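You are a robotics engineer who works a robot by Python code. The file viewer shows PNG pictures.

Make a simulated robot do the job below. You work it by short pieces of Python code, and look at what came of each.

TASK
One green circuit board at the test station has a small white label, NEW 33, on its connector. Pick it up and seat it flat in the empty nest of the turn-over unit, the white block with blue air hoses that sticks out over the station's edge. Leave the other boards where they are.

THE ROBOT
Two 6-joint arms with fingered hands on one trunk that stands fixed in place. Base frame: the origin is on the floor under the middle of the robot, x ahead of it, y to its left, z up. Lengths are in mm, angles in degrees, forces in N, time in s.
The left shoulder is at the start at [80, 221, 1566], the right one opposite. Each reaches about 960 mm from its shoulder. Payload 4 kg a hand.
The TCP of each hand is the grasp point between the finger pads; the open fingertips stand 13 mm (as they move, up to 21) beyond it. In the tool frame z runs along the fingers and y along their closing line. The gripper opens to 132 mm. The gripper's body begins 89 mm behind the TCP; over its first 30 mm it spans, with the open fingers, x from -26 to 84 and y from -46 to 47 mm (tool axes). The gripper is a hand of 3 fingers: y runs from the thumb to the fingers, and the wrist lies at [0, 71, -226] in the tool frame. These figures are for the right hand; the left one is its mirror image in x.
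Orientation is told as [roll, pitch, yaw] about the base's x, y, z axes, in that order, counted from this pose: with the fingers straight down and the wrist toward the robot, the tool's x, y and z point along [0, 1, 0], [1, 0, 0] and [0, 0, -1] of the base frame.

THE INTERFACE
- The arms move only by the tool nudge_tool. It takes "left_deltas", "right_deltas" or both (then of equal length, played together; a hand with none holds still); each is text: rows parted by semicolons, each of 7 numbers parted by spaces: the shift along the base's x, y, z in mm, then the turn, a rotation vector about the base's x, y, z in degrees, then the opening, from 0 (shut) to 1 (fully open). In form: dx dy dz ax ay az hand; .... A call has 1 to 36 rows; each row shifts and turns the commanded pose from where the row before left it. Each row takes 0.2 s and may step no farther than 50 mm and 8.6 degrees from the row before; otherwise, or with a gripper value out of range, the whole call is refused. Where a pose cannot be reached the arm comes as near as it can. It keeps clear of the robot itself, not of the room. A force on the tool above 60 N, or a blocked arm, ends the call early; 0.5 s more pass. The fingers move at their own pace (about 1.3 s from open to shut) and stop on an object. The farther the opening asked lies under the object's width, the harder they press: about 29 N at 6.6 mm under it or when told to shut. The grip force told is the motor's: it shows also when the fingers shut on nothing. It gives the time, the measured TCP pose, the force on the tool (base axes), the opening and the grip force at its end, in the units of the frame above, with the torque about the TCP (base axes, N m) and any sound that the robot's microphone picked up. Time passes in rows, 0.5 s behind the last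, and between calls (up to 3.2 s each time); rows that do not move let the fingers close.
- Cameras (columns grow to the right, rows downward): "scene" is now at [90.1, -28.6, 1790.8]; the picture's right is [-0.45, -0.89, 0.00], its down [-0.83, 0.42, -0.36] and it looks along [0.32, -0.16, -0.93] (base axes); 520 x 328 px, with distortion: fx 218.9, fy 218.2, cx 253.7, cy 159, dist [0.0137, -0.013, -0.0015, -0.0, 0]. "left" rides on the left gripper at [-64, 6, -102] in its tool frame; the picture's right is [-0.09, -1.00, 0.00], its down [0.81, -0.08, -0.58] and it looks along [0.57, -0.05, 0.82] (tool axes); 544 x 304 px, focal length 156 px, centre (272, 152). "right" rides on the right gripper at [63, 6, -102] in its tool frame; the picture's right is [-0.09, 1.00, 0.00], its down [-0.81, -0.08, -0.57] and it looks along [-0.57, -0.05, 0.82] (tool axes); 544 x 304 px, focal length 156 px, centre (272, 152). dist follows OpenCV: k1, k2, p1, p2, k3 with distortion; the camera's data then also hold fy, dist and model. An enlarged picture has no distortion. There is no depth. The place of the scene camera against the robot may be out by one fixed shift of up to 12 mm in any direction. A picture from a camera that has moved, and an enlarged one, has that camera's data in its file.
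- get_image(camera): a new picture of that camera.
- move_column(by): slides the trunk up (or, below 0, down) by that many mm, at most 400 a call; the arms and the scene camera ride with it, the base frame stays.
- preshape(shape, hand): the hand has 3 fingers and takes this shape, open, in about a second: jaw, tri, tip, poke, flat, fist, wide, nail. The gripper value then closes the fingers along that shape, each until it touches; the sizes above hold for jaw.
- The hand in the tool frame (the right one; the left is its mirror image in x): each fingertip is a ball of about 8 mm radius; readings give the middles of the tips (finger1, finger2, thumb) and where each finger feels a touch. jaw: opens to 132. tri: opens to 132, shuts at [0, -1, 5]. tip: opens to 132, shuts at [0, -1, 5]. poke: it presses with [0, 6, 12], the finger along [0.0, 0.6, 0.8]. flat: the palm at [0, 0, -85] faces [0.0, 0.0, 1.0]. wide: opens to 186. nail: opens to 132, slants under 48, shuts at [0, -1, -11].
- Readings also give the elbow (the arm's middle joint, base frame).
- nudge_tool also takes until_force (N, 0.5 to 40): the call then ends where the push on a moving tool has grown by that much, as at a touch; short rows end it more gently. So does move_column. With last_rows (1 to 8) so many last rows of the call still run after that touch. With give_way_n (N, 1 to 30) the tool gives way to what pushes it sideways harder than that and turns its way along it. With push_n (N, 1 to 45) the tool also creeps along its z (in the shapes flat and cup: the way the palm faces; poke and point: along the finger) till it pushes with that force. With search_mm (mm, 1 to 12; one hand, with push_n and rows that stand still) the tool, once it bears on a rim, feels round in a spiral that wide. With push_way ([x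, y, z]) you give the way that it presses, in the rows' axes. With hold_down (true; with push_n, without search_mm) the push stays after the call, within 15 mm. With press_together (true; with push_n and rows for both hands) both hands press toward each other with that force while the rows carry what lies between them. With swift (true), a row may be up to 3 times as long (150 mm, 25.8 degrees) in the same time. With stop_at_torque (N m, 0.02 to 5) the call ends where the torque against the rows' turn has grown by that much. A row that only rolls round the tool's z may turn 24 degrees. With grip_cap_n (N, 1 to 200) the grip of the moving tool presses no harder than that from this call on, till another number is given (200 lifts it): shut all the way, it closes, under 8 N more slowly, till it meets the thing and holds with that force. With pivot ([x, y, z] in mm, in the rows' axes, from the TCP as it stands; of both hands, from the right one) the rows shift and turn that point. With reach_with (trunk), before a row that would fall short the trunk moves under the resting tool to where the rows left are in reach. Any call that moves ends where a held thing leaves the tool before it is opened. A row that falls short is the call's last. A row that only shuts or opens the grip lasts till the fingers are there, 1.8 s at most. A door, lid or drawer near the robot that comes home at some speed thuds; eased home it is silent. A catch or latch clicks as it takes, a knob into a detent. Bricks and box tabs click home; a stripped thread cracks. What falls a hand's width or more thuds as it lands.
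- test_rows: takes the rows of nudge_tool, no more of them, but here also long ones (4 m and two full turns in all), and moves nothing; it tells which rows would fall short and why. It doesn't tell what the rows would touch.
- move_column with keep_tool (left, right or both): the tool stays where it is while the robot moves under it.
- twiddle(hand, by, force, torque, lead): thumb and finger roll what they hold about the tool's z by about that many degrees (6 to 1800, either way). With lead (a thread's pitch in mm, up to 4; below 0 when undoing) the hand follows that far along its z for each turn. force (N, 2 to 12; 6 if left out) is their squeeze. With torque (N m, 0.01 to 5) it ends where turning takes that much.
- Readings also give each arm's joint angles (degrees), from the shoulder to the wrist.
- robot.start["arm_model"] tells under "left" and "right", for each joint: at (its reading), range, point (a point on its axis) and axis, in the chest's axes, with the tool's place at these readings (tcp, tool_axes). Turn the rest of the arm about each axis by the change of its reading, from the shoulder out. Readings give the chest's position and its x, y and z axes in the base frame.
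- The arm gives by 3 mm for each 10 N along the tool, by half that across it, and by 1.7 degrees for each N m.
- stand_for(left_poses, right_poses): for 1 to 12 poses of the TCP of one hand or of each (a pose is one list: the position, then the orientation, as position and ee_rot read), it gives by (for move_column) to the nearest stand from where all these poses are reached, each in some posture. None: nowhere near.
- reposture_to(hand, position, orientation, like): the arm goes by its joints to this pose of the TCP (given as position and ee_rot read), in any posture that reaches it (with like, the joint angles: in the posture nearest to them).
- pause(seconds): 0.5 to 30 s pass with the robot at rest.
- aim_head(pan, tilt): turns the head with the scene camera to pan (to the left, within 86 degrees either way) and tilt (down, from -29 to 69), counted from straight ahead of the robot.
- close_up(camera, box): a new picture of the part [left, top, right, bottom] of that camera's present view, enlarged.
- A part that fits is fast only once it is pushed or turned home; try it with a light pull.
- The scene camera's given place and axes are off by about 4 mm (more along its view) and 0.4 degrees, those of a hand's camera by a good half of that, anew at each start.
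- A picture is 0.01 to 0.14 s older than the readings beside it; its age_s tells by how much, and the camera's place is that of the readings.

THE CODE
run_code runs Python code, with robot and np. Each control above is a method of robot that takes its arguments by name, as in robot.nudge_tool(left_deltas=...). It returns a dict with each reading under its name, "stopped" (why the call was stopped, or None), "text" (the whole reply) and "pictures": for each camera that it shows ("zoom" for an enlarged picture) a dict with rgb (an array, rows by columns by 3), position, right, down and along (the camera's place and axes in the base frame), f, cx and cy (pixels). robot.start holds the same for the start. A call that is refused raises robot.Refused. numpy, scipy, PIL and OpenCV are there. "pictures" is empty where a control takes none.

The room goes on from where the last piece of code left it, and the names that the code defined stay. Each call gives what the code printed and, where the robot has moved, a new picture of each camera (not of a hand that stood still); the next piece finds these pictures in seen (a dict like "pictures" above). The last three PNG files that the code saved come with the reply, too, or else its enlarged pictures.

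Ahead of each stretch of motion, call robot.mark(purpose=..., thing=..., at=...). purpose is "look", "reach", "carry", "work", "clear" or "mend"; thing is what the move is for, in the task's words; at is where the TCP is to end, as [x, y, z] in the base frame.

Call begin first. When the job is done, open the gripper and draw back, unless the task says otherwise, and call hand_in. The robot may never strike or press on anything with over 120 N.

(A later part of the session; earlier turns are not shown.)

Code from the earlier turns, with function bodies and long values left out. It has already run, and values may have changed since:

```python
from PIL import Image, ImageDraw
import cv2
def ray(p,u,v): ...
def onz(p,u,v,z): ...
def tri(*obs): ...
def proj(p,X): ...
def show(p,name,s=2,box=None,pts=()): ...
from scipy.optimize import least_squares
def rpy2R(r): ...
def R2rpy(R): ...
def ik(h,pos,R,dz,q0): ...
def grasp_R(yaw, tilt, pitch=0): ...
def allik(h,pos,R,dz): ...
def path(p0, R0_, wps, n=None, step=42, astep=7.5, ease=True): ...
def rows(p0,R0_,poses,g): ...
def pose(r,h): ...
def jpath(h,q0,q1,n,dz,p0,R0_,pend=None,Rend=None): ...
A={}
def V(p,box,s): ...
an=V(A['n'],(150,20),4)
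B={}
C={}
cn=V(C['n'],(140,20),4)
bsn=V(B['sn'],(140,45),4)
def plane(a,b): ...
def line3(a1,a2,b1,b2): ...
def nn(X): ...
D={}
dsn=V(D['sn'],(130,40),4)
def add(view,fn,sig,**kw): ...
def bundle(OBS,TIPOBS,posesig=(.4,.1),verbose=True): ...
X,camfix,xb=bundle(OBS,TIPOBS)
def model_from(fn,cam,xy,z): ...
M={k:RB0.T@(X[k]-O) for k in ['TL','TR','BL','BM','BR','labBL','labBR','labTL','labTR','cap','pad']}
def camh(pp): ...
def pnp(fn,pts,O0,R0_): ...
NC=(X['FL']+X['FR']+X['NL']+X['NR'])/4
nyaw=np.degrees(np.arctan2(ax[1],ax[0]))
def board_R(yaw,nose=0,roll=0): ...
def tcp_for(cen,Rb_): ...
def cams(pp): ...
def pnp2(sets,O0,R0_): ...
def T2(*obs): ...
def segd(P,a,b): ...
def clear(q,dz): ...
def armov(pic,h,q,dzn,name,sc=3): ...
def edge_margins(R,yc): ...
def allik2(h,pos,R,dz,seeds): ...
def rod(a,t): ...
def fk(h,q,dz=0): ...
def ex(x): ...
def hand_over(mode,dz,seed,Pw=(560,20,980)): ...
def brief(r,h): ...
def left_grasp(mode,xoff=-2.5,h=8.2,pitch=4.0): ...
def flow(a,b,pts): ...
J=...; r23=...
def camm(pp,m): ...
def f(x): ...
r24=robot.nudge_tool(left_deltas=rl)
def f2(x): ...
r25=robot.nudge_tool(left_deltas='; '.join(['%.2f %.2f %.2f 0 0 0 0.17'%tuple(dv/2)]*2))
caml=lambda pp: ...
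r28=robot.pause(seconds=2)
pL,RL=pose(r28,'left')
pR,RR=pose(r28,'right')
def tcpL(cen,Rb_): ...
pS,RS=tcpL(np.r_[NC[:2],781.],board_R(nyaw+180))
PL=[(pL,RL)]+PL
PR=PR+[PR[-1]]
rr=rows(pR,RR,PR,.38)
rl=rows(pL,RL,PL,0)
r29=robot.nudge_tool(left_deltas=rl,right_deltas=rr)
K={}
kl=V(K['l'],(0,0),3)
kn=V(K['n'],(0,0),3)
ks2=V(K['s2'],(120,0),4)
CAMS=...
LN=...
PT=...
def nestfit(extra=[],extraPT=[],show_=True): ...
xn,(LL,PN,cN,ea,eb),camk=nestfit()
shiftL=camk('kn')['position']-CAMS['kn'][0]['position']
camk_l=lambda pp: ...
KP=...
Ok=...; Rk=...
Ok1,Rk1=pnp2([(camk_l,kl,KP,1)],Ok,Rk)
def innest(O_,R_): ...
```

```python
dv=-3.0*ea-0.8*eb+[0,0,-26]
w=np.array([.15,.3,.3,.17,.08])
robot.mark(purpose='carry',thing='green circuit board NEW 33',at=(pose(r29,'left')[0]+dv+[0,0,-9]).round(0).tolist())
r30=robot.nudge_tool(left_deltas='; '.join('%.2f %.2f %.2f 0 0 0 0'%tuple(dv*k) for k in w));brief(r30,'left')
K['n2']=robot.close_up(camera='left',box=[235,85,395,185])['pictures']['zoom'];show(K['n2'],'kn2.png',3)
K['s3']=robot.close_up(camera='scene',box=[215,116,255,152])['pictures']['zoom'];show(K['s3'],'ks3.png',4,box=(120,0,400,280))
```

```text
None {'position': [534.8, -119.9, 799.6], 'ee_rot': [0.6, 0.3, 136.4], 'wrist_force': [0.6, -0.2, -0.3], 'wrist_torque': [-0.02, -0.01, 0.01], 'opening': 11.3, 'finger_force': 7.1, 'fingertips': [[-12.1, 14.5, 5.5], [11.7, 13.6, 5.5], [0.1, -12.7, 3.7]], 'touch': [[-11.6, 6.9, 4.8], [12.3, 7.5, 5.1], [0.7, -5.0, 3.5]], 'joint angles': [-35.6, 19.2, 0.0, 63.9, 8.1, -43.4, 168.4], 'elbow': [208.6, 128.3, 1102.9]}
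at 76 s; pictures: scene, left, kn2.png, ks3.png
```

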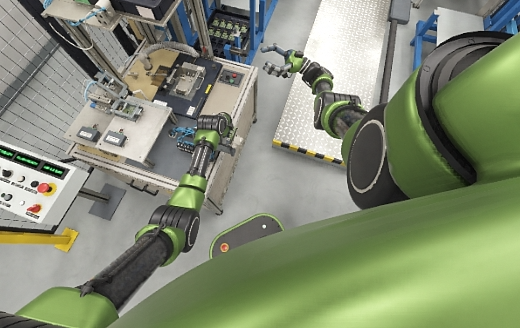

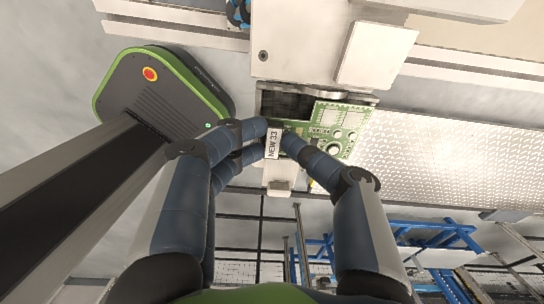

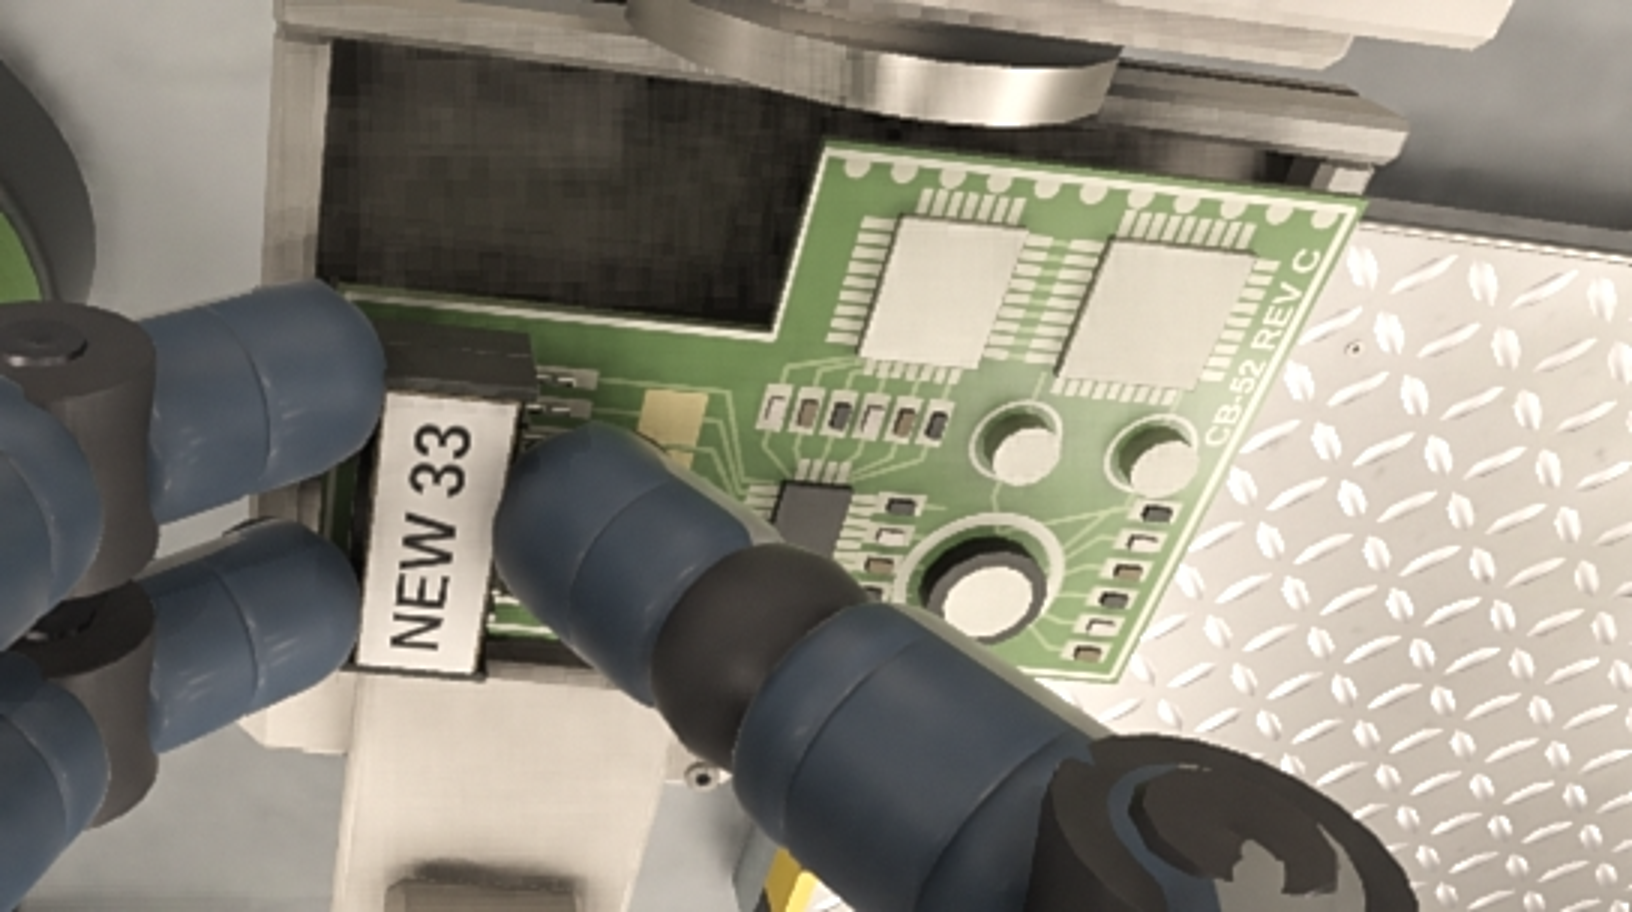

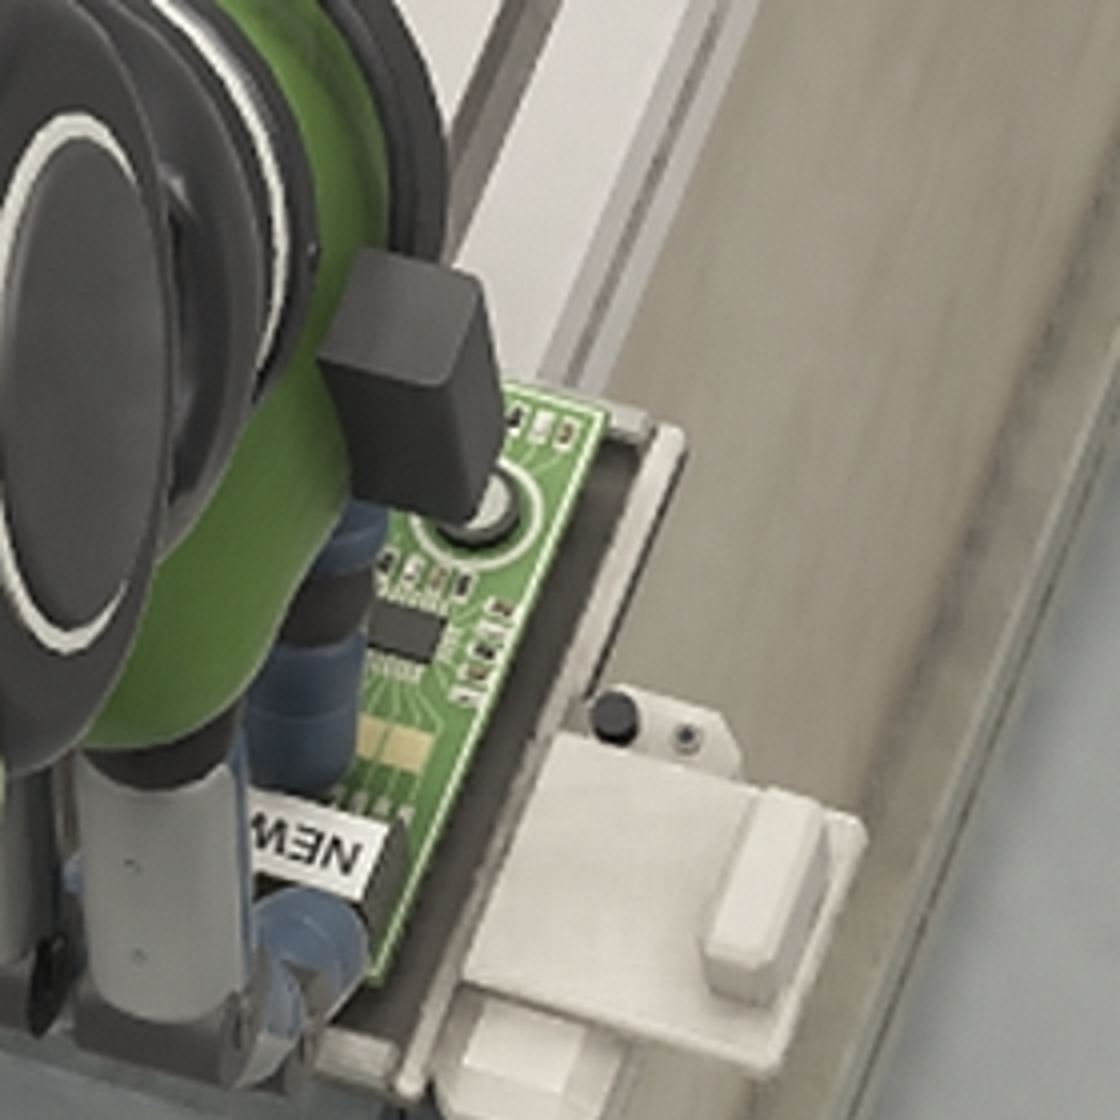

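```python
kn2=V(K['n2'],(0,0),3);ks3=V(K['s3'],(120,0),4)
CAMS['kn2']=(caml(K['n2']),kn2)
EX=[('nearT','kn2',[(332,41),(317,280)]),('leftT','kn2',[(332,41),(700,81),(1120,135),(1375,164)]),('leftC','kn2',[(275,10),(1405,135)]),('farT','kn2',[(1322,160),(1311,187)])]
xn,(LL,PN,cN,ea,eb),camk=nestfit(EX,[('FL','kn2',(1393,133)),('NL','kn2',(288,12))])
KP2={k:(x_-91,y_) for k,(x_,y_) in KP.items()}
Ok,Rk=pnp2([(lambda pp:camk('kn2'),kn2,KP2,1),(lambda pp:camk('ks'),ks3,dict(TL=(612,408),TR=(381,988),labTL=(390,825),labTR=(360,898)),.7)],Ok,Rk)
innest(Ok,Rk)
Ok1,Rk1=pnp2([(lambda pp:camk('kn2'),kn2,KP2,1)],Ok,Rk);innest(Ok1,Rk1)
```

```text
30.402911537377594 88 {'x': 561.5, 'y': -138.4, 'yaw': -44.7, 'zf': 774.4, 'La': 44.1, 'Wb': 27.8, 'hE': 4.0, 'hL': 6.3, 'hR': 2.5, 'Lr': 47.8, 'Wr': 30.1, 'ch': 1.1} {'kn': [3.5, 0.6, 2.3], 'ks': [-0.3, -0.9, -0.1], 'kn2': [1.8, 0.5, 4.3]} [0.2 0.1 0.1 0.3 0.3 0.2 0.3 0.4 0.4 0.2 0.2 0.4 0.2 0.4 0.7 1.3 0.6 2.6
 0.2 0.4 0.6]
rms 0.96 O [ 533.8 -121.4  789.2] nose up -0.5 top edge up -0.5 yaw 135.3
TL 42.2 -24.8 14.1 | TR -41.7 -24.8 14.8 | BR -41.7 10.1 15.0 | BL 42.2 27.0 14.5 | BM -3.9 27.0 14.9 | 
rms 0.97 O [ 533.9 -121.1  789.6] nose up -0.6 top edge up -0.5 yaw 135.2
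TL 42.0 -24.7 14.2 | TR -41.8 -24.6 15.1 | BR -41.7 10.4 15.5 | BL 42.1 27.1 14.7 | BM -3.9 27.2 15.2 |
at 76 s; pictures: none, as the robot has not moved
```

```python
dv=-1.2*eb-0.15*ea
rl='; '.join(['%.2f %.2f -1.5 0 0 0 0'%(dv[0]/2,dv[1]/2)]*2+['0 0 -1.5 0 0 0 0']*2+['0 0 -0.7 0 0 0 0']*10)
robot.mark(purpose='carry',thing='green circuit board NEW 33',at=[534,-121,790])
r31=robot.nudge_tool(left_deltas=rl,until_force=2.2);brief(r31,'left')
K['n3']=robot.close_up(camera='left',box=[235,85,395,185])['pictures']['zoom'];show(K['n3'],'kn3.png',3)
K['s4']=robot.close_up(camera='scene',box=[215,116,255,152])['pictures']['zoom'];show(K['s4'],'ks4.png',4,box=(120,0,400,280))
```

```text
None {'position': [533.9, -122.2, 787.8], 'ee_rot': [0.6, 0.4, 136.5], 'wrist_force': [0.4, 0.0, 1.3], 'wrist_torque': [-0.06, -0.01, 0.01], 'opening': 11.3, 'finger_force': 7.5, 'fingertips': [[-12.4, 13.1, 4.5], [11.7, 13.6, 5.5], [0.1, -12.7, 3.7]], 'touch': [[-11.2, 7.1, 3.9], [11.6, 7.8, 5.0], [-0.4, -8.9, 6.8]], 'joint angles': [-35.9, 19.8, 0.0, 61.1, 8.3, -40.9, 168.3], 'elbow': [213.4, 125.7, 1104.1]}
at 79 s; pictures: scene, left, kn3.png, ks4.png
```

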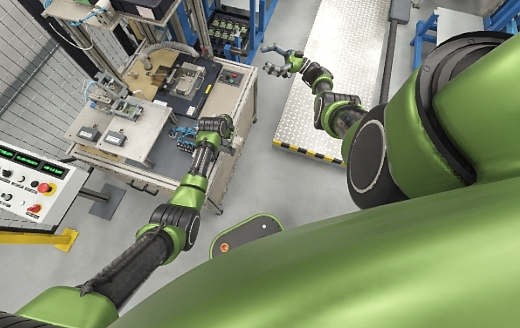

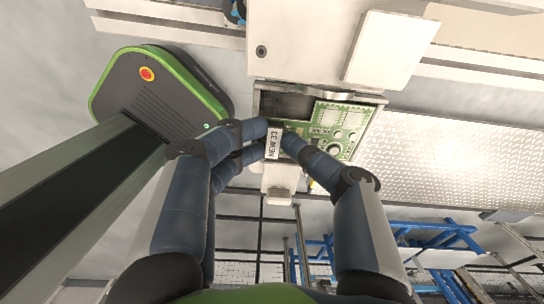

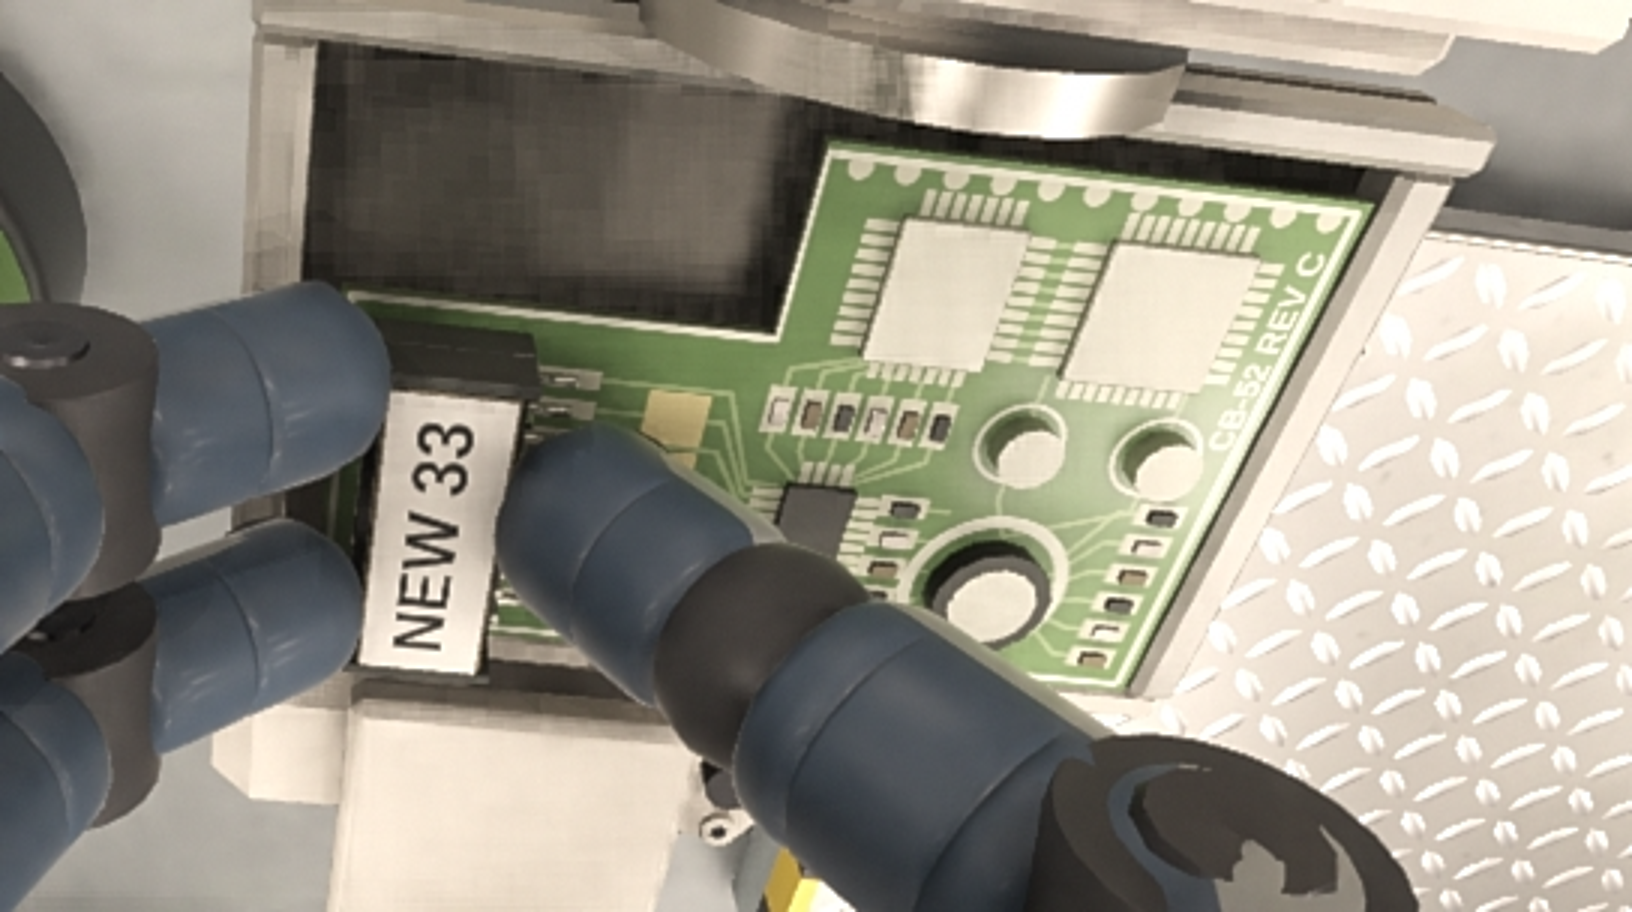

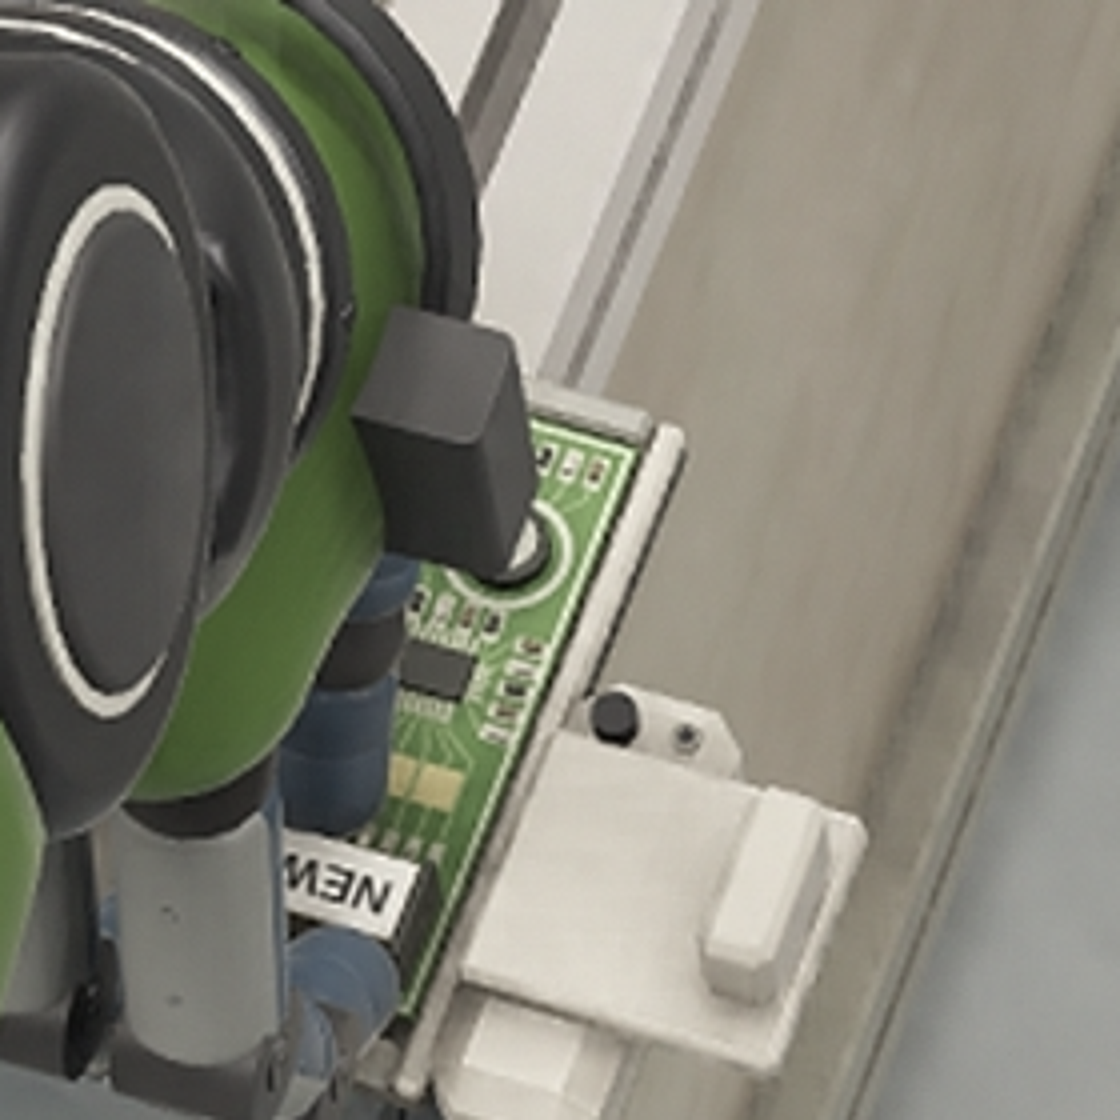

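```python
kn3=V(K['n3'],(0,0),3);ks4=V(K['s4'],(120,0),4)
CAMS['kn3']=(caml(K['n3']),kn3)
EX+=[('nearT','kn3',[(317,43),(301,280)]),('leftT','kn3',[(317,43),(700,86),(1200,145),(1460,177)]),('farT','kn3',[(1396,176),(1128,692)]),('farF','kn3',[(1374,172),(1365,195)])]
EP=[('FL','kn2',(1393,133)),('NL','kn2',(288,12)),('FL','kn3',(1480,143)),('NL','kn3',(268,12))]
xn,(LL,PN,cN,ea,eb),camk=nestfit(EX,EP)
KP3=dict(BM=(829,140),BL=(1372,204),TL=(1126,690),notch=(780,341),labBR=(391,391),labBL=(521,403),labTL=(479,674),labTR=(360,663),c2=(1168,472),c3=(1030,460),r1=(1093,658),r6=(1161,517),pad=(710,395),cap=(990,606),BR=(346,285))
Ok,Rk=pnp2([(lambda pp:camk('kn3'),kn3,KP3,1),(lambda pp:camk('ks'),ks4,dict(TL=(638,452),TR=(413,1024),labTL=(420,865),labTR=(391,938)),.7)],Ok,Rk)
innest(Ok,Rk)
```

```text
46.26979354251312 105 {'x': 561.5, 'y': -138.4, 'yaw': -44.7, 'zf': 774.6, 'La': 44.1, 'Wb': 27.7, 'hE': 3.5, 'hL': 6.0, 'hR': 2.3, 'Lr': 47.8, 'Wr': 30.1, 'ch': 1.1} {'kn': [3.5, 0.6, 2.3], 'ks': [-0.3, -0.9, -0.1], 'kn2': [1.7, 0.5, 4.2], 'kn3': [2.1, -1.0, 2.7]} [0.1 0.1 0.1 0.3 0.2 0.2 0.2 0.4 0.4 0.2 0.2 0.4 0.2 0.3 0.7 1.3 0.6 2.6
 0.2 0.4 0.6 0.2 0.3 0.5]
rms 0.88 O [ 532.7 -124.1  777.6] nose up -0.1 top edge up 0.1 yaw 135.2
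TL 43.3 -27.7 3.0 | TR -40.6 -27.5 3.1 | BR -40.5 7.4 3.0 | BL 43.4 24.1 2.9 | BM -2.7 24.2 2.9 |
at 79 s; pictures: none, as the robot has not moved
```

```python
dv=1.0*eb-0.7*ea
pL,RL=pose(r31,'left')
robot.mark(purpose='clear',thing='green circuit board NEW 33',at=(pL+dv+[0,0,45]).round(0).tolist())
rl='%.2f %.2f 0.3 0 0 0 0; 0 0 0 0 0 0 0; 0 0 0.5 0 0 0 0.13; 0 0 0.7 0 0 0 0.2; 0 0 1.5 0 0 0 0.22; 0 0 6 0 0 0 0.24; 0 0 12 0 0 0 0.3; 0 0 15 0 0 0 0.4; 0 0 9 0 0 0 0.5'%(dv[0],dv[1])
r32=robot.nudge_tool(left_deltas=rl);brief(r32,'left')
K['n4']=robot.close_up(camera='left',box=[235,62,385,150])['pictures']['zoom'];show(K['n4'],'kn4.png',3)
```

```text
None {'position': [534.5, -120.3, 831.9], 'ee_rot': [0.7, 0.3, 136.5], 'wrist_force': [0.3, 0.2, 0.1], 'wrist_torque': [-0.01, 0.01, 0.0], 'opening': 64.9, 'finger_force': 0.2, 'fingertips': [[-11.7, 40.4, 4.5], [12.4, 40.4, 5.1], [0.3, -39.8, 4.1]], 'joint angles': [-35.7, 17.9, 0.0, 71.3, 7.3, -49.3, 169.6], 'elbow': [202.8, 131.7, 1100.2]}
at 82 s; pictures: scene, left, kn4.png
```

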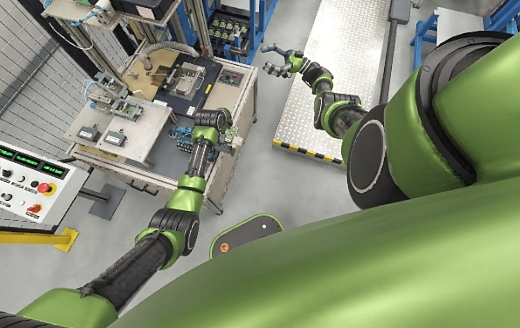

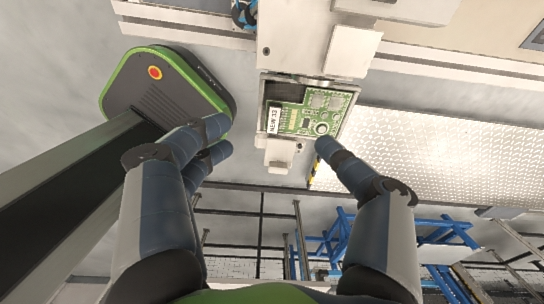

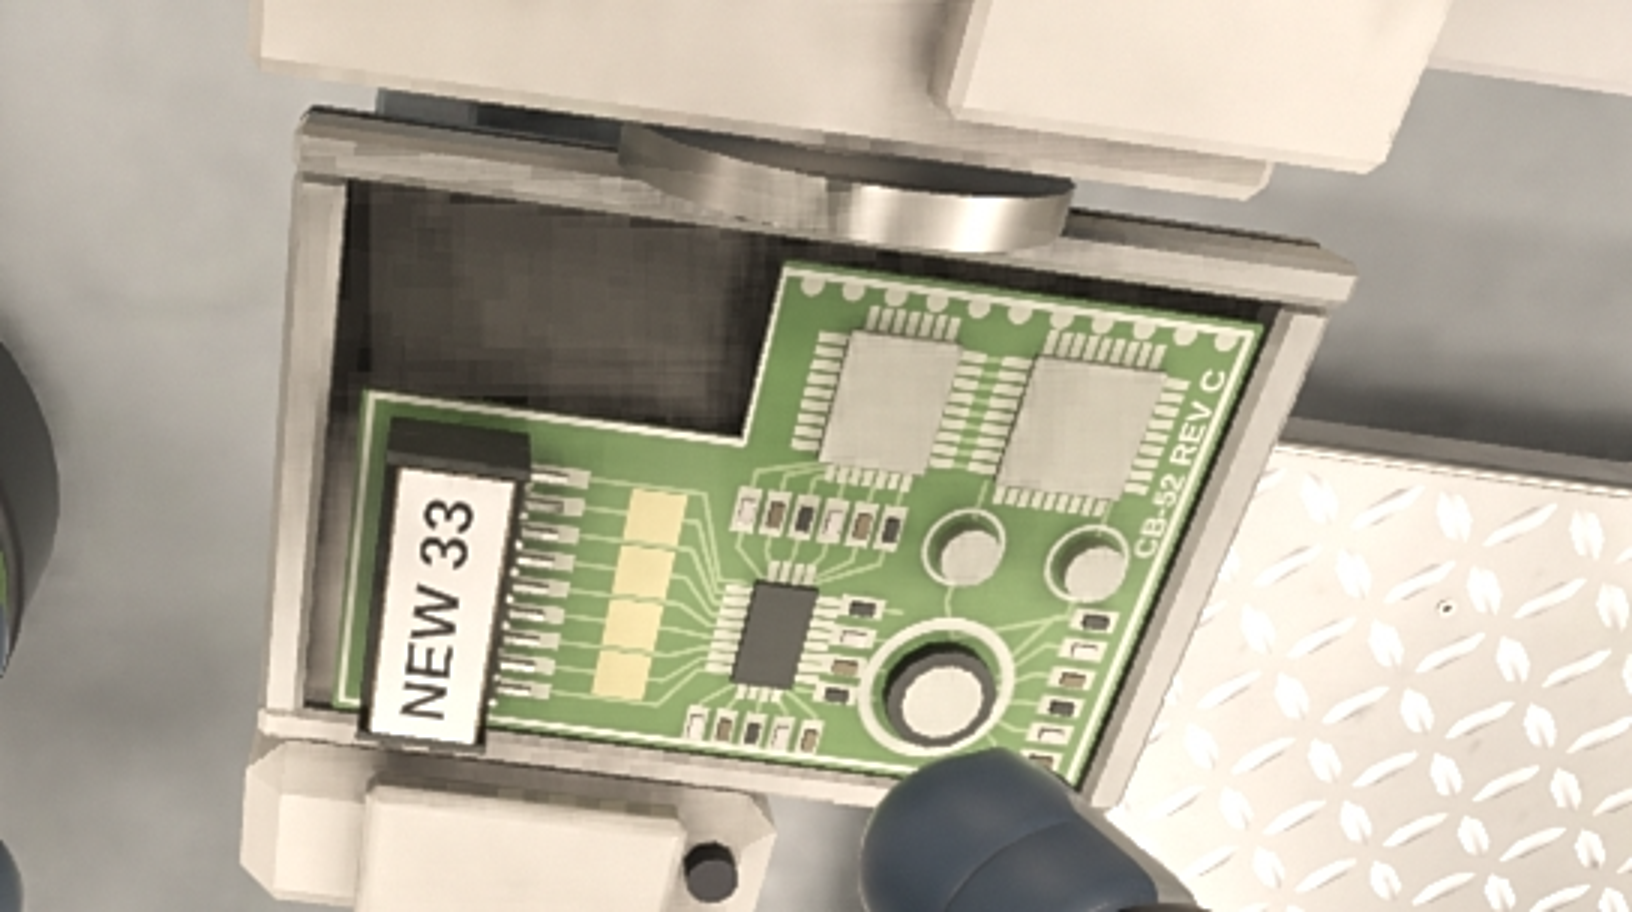

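```python
pL,RL=pose(r32,'left')
Rend=rpy2R([0,0,122])
PL=path(pL,RL,[(pL+[-8,14,45],rpy2R([0,0,132])),(np.array([480,30,950.]),Rend)],step=36)
rl=rows(pL,RL,PL,np.linspace(.55,1,len(PL)))
t=robot.test_rows(left_deltas=rl)['text'];print(t)
if t.startswith('every'):
    robot.mark(purpose='clear',thing='green circuit board NEW 33',at=[480,30,950])
    r33=robot.nudge_tool(left_deltas=rl);brief(r33,'left')
K['s5']=robot.close_up(camera='scene',box=[205,114,250,154])['pictures']['zoom'];show(K['s5'],'ks5.png',4,box=(120,0,420,290))
K['s6']=robot.close_up(camera='scene',box=[50,0,280,200])['pictures']['zoom'];show(K['s6'],'ks6.png',2.5)
kn4=V(K['n4'],(0,0),3);CAMS['kn4']=(caml(K['n4']),kn4)
EX4=EX+[('nearT','kn4',[(348,181),(301,708)]),('leftT','kn4',[(348,181),(1330,305)]),('farT','kn4',[(1298,308),(1090,803)])]
xn,(LL,PN,cN,ea,eb),camk=nestfit(EX4,EP+[('FL','kn4',(1346,276)),('NL','kn4',(308,153)),('NR','kn4',(268,722))])
Ok,Rk=pnp2([(lambda pp:camk('kn4'),kn4,dict(BM=(783,260),BL=(1264,325),notch=(747,443),labBR=(399,468),labBL=(511,480),labTL=(472,744),labTR=(369,733),c2=(1094,571),c3=(971,556),r6=(1094,622),pad=(688,493),cap=(941,700),BR=(362,390),TR=(331,707)),1)],Ok,Rk)
innest(Ok,Rk)
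```

```text
every row is in reach
left fingertips at the last pose, as now bent (base frame): [[468.0, 72.0, 945.0], [448.0, 59.0, 945.0], [501.0, -4.0, 946.0]]
None {'position': [479.7, 29.7, 950.6], 'ee_rot': [0.2, 0.3, 122.0], 'wrist_force': [-0.3, 0.0, 0.2], 'wrist_torque': [0.01, -0.02, -0.01], 'opening': 131.8, 'finger_force': 0.0, 'fingertips': [[-11.8, 74.3, 6.5], [12.0, 74.1, 6.5], [0.5, -75.1, 3.5]], 'joint angles': [-19.7, 2.4, 0.0, 111.4, 24.0, -81.0, 145.1], 'elbow': [129.6, 202.3, 1071.6]}
74.84053757566457 120 {'x': 561.6, 'y': -138.4, 'yaw': -44.7, 'zf': 774.5, 'La': 44.3, 'Wb': 27.5, 'hE': 3.6, 'hL': 6.0, 'hR': 2.1, 'Lr': 47.8, 'Wr': 29.9, 'ch': 1.1} {'kn': [3.4, 0.6, 2.8], 'ks': [-0.3, -0.7, -0.1], 'kn2': [1.6, 0.5, 4.6], 'kn3': [2.0, -1.0, 3.1], 'kn4': [2.1, -0.9, 0.5]} [0.1 0.1 0.1 0.3 0.2 0.2 0.2 0.4 0.4 0.2 0.1 0.4 0.2 0.3 0.6 1.3 0.6 2.6
 0.2 0.3 0.5 0.2 0.3 0.5 0.2 0.3 0.7]
rms 0.89 O [ 532.7 -122.8  775.3] nose up 1.6 top edge up -0.0 yaw 134.8
TL 42.3 -27.3 2.8 | TR -41.6 -26.7 0.5 | BR -41.3 8.3 0.6 | BL 42.6 24.5 2.8 | BM -3.4 24.9 1.6 |
at 84 s; pictures: scene, left, ks5.png, ks6.png
```

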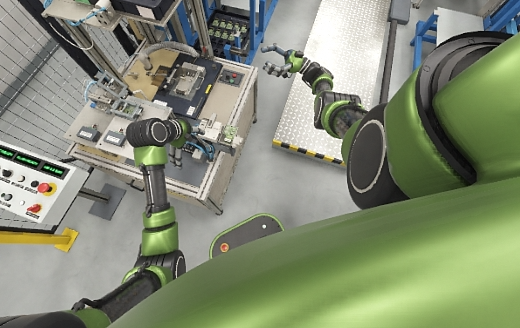

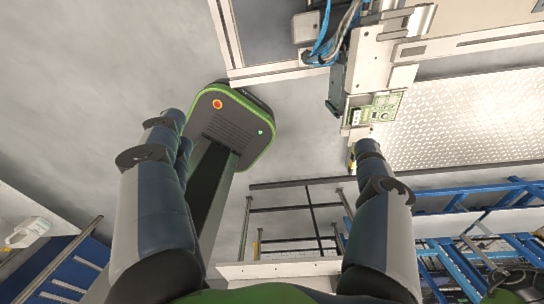

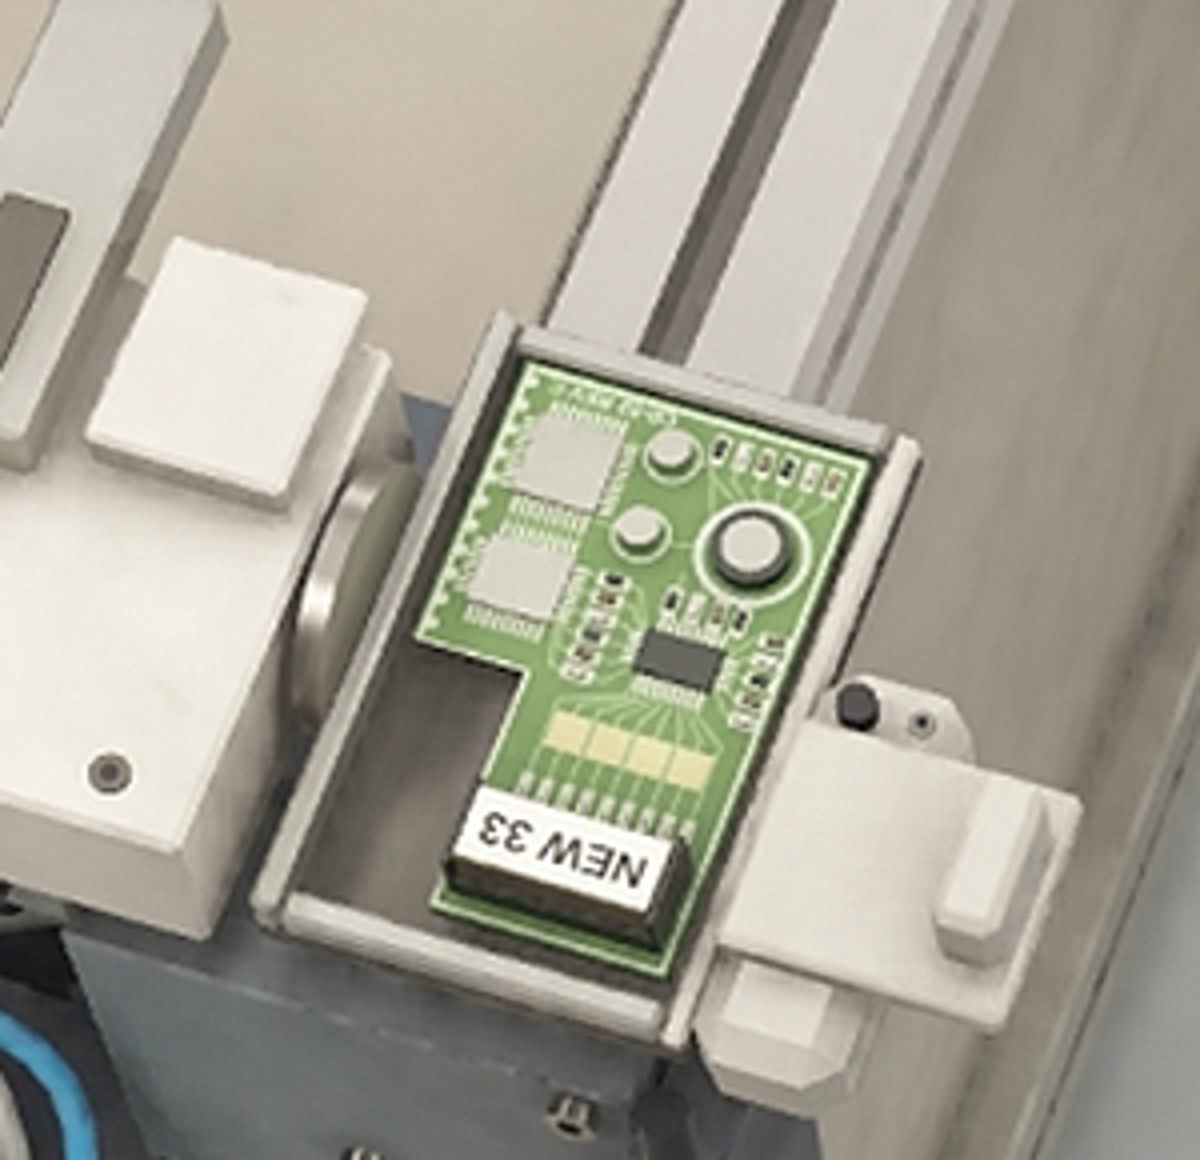

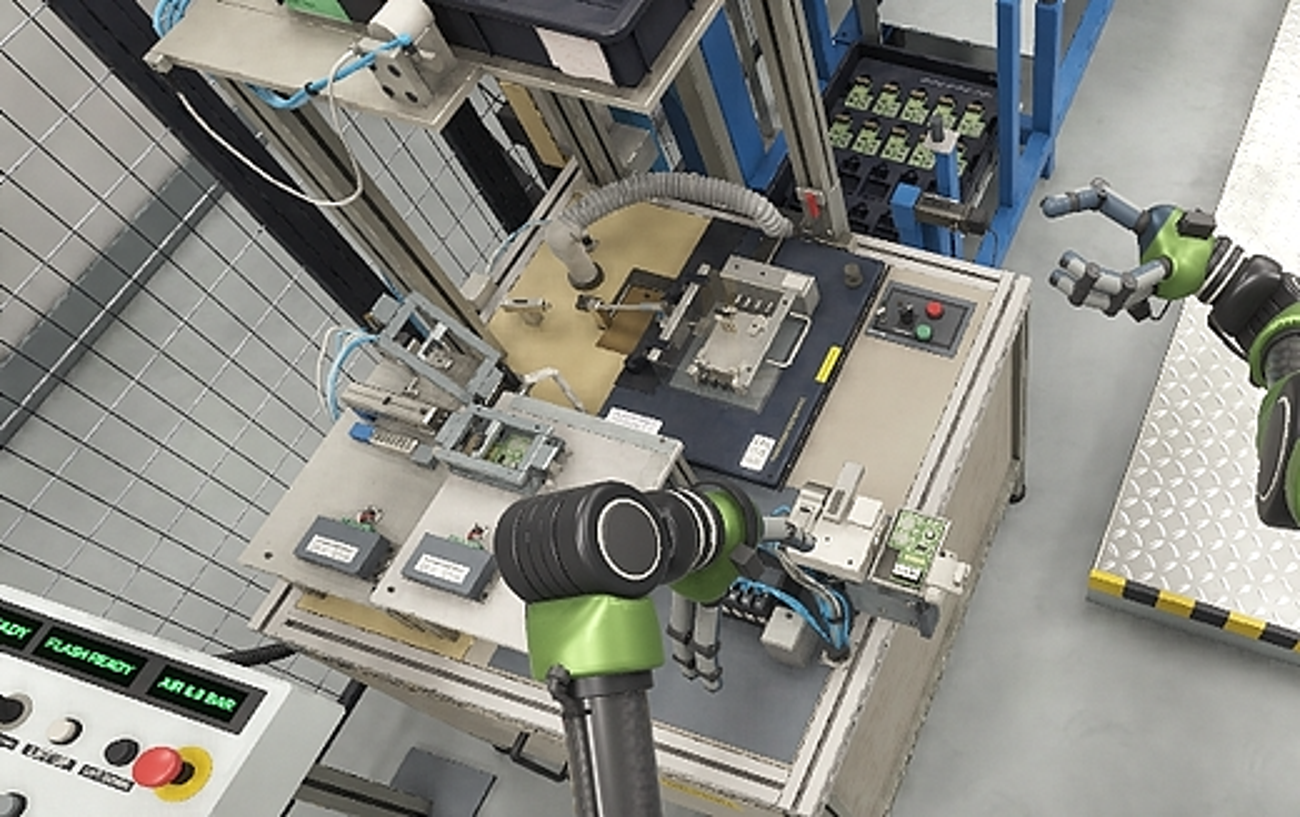

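```python
K['l7']=robot.close_up(camera='left',box=[335,82,425,135])['pictures']['zoom'];show(K['l7'],'kl7.png',3)
```

```text
at 84 s; pictures: kl7.png
```

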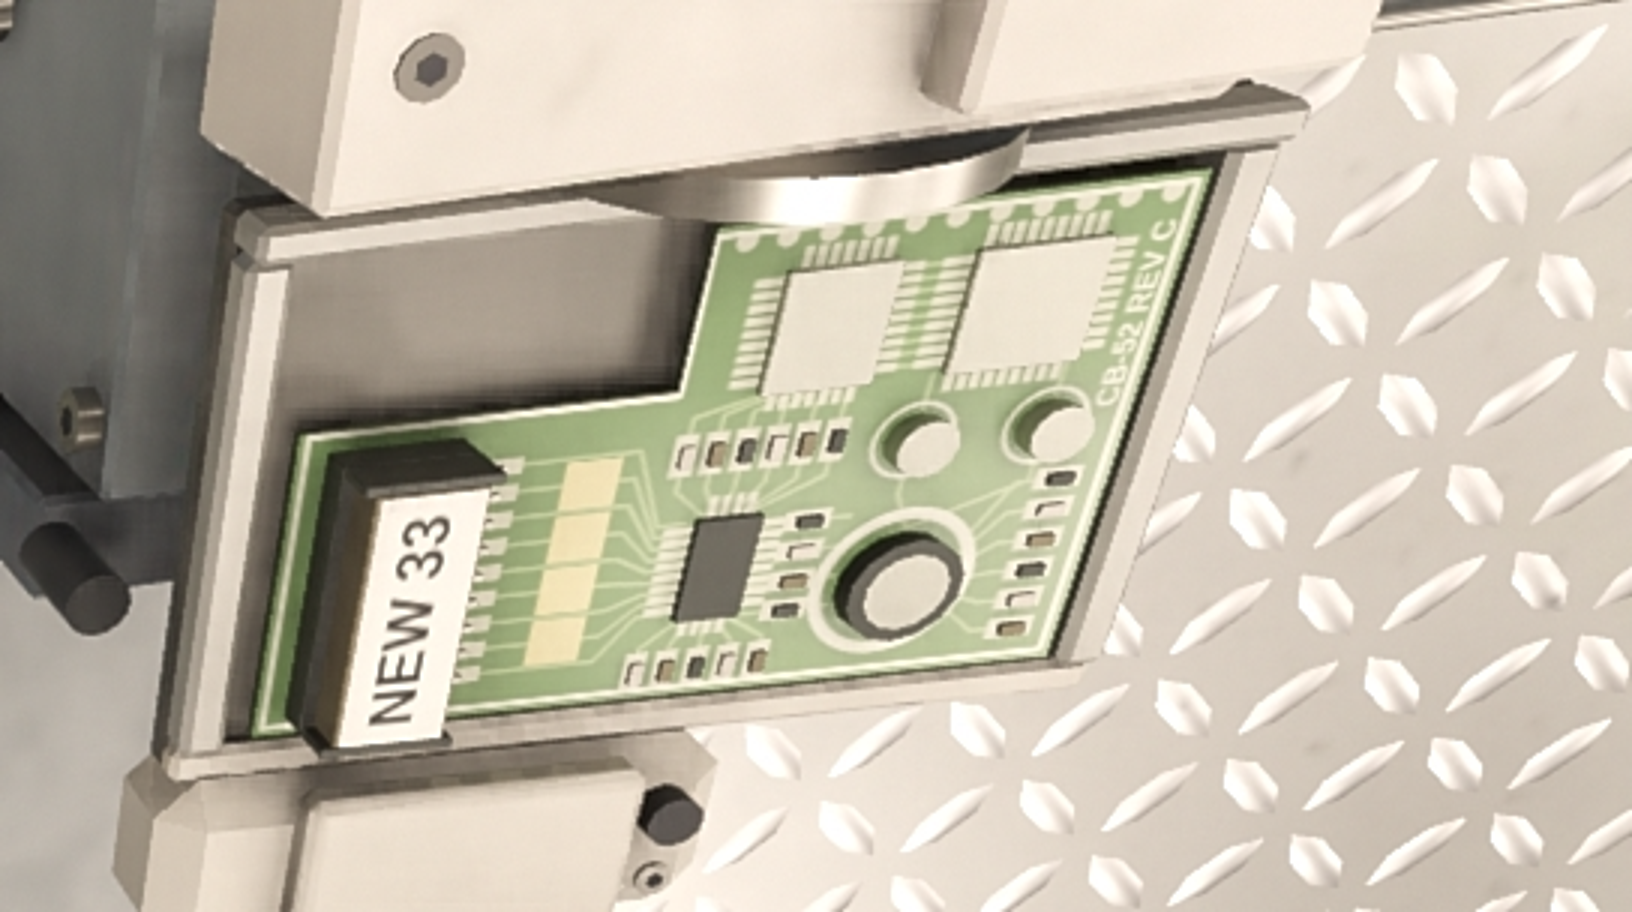

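```python
kl7=V(K['l7'],(0,0),3);ks5=V(K['s5'],(120,0),4)
for k,a,b in [('BM',(716,225),(411,640)),('BL',(1216,167),(525,358)),('TL',(1046,655),(874,458)),('TR',(252,737),(667,979)),('BR',(298,432),(428,909)),('railFL',(1300,113),(505,316)),('railNL',(260,240),(263,905)),('railFR',(1080,672),(907,443)),('railNR',(182,768),(676,1036))]:
    Xp,e=T2((caml,kl7(*a)),(cams,ks5(*b)));w=Xp-cN;print(k,round(w@ea,1),round(w@eb,1),round(w[2],1),e)
```

```text
BM -4.2 25.5 777.5 [1.5, 1.5]
BL 41.9 25.3 779.6 [1.6, 1.6]
TL 42.3 -27.0 778.7 [1.9, 1.9]
TR -41.9 -26.2 776.6 [1.6, 1.6]
BR -41.9 8.9 776.2 [1.5, 1.5]
railFL 46.8 30.0 781.0 [1.4, 1.4]
railNL -49.2 30.3 777.9 [1.7, 1.7]
railFR 46.9 -30.3 777.6 [1.5, 1.5]
railNR -48.8 -29.9 775.0 [1.4, 1.4]
at 84 s; pictures: none, as the robot has not moved
```

```python
for k,a,b in [('FR',(668,430),(907,443)),('NR',(409,1082),(676,1036)),('peg',(615,717),(858,705)),('screw',(686,735),(922,722))]:
    z={'FR':777,'NR':777,'peg':785,'screw':783}[k]
    p1=ks2(*a);p2=ks5(*b);print(k,onz(cams(p1[0]),p1[1],p1[2],z).round(1),onz(cams(p2[0]),p2[1],p2[2],z).round(1))
for k,b in [('FL',(505,316)),('NL',(263,905))]:
    p2=ks5(*b);print(k,X[k].round(1),onz(cams(p2[0]),p2[1],p2[2],X[k][2]).round(1))
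```

```text
FR [ 574.6 -192.6  777. ] [ 575.5 -193.7  777. ]
NR [ 506.5 -125.3  777. ] [ 506.2 -126.   777. ]
peg [ 536.7 -168.   785. ] [ 537.  -168.6  785. ]
screw [ 531.5 -175.2  783. ] [ 531.7 -175.7  783. ]
FL [ 616.8 -150.7  780.6] [ 617.7 -150.6  780.6]
NL [549.1 -83.9 781.4] [547.6 -83.  781.4]
at 84 s; pictures: none, as the robot has not moved
```

```python
K['s7']=robot.close_up(camera='scene',box=[215,116,255,152])['pictures']['zoom']
pts=np.array([(668,430),(409,1082),(615,717),(686,735),(862,825),(770,1072),(740,955)])/4+[120,0]
g=lambda x:cv2.cvtColor(x['rgb'].astype(np.uint8),cv2.COLOR_RGB2GRAY).astype(np.float32)
def tm(a,b,pt,h=7,s=5):
    A_=cv2.resize(g(a),None,fx=4,fy=4,interpolation=cv2.INTER_CUBIC);B_=cv2.resize(g(b),None,fx=4,fy=4,interpolation=cv2.INTER_CUBIC)
    x,y=(np.array(pt)*4).astype(int);h*=4;s*=4
    r=cv2.matchTemplate(B_[y-h-s:y+h+s,x-h-s:x+h+s],A_[y-h:y+h,x-h:x+h],cv2.TM_CCOEFF_NORMED);_,m,_,l=cv2.minMaxLoc(r)
    return ((np.array(l)-s)/4).tolist(),round(m,2)
for n_,pt in zip(['FR','NR','peg','screw','plate1','plate2','tower'],pts): print(n_,tm(K['s2'],K['s4'],pt),tm(K['s2'],K['s7'],pt))
print('px per mm',K['s7']['f']/1000)
im=np.hstack([K['s2']['rgb'][80:310,190:350],K['s7']['rgb'][80:310,190:350]])
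Image.fromarray(im).resize((320*4,230*4),Image.BICUBIC).save('cmp.png')
```

```text
FR ([0.0, 0.0], 0.98) ([0.25, -2.0], 0.97)
NR ([0.0, 0.25], 0.96) ([1.0, 0.0], 0.97)
peg ([0.0, 0.0], 0.99) ([0.5, -0.25], 0.97)
screw ([0.0, 0.0], 0.98) ([0.5, -0.5], 0.95)
plate1 ([0.0, 0.0], 1.0) ([0.25, -0.25], 0.99)
plate2 ([0.0, 0.0], 1.0) ([0.75, 0.5], 0.99)
tower ([0.25, 0.0], 0.99) ([0.5, 1.5], 0.99)
px per mm 1.9890999999999999
at 84 s; pictures: cmp.png
```

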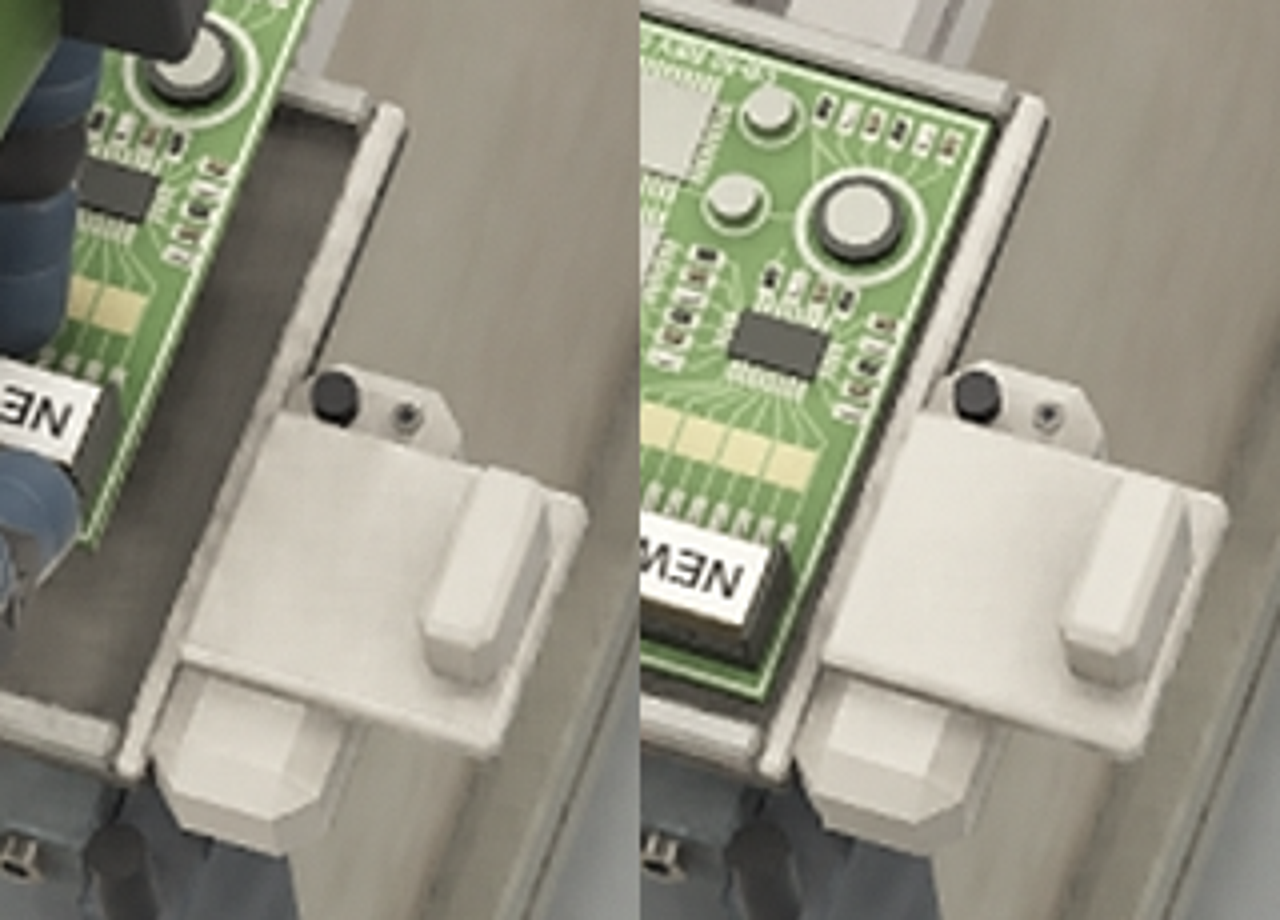

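```python
r34=robot.pause(seconds=6)
K['s8']=robot.close_up(camera='scene',box=[215,116,255,152])['pictures']['zoom']
K['l8']=robot.close_up(camera='left',box=[335,82,425,135])['pictures']['zoom'];show(K['l8'],'kl8.png',2)
for n_,pt in zip(['FR','NR','peg','screw','plate1','plate2','tower'],pts): print(n_,tm(K['s7'],K['s8'],pt))
for n_,pt in [('block screw',(430,67)),('railFL',(1300,113)),('railNR',(182,768)),('boardBL',(1200,180)),('label',(380,500))]: print(n_,tm(K['l7'],K['l8'],np.array(pt)/3))
```

```text
FR ([0.0, 0.0], 0.99)
NR ([0.0, 0.25], 0.99)
peg ([0.0, 0.25], 0.99)
screw ([0.0, 0.25], 0.99)
plate1 ([-0.25, 0.25], 1.0)
plate2 ([0.0, 0.0], 1.0)
tower ([0.0, 0.25], 1.0)
block screw ([0.75, 1.25], 0.99)
railFL ([1.5, 1.75], 0.99)
railNR ([0.5, 1.0], 0.96)
boardBL ([1.5, 1.75], 0.99)
label ([0.75, 1.25], 0.99)
at 90 s; pictures: scene, kl8.png
```

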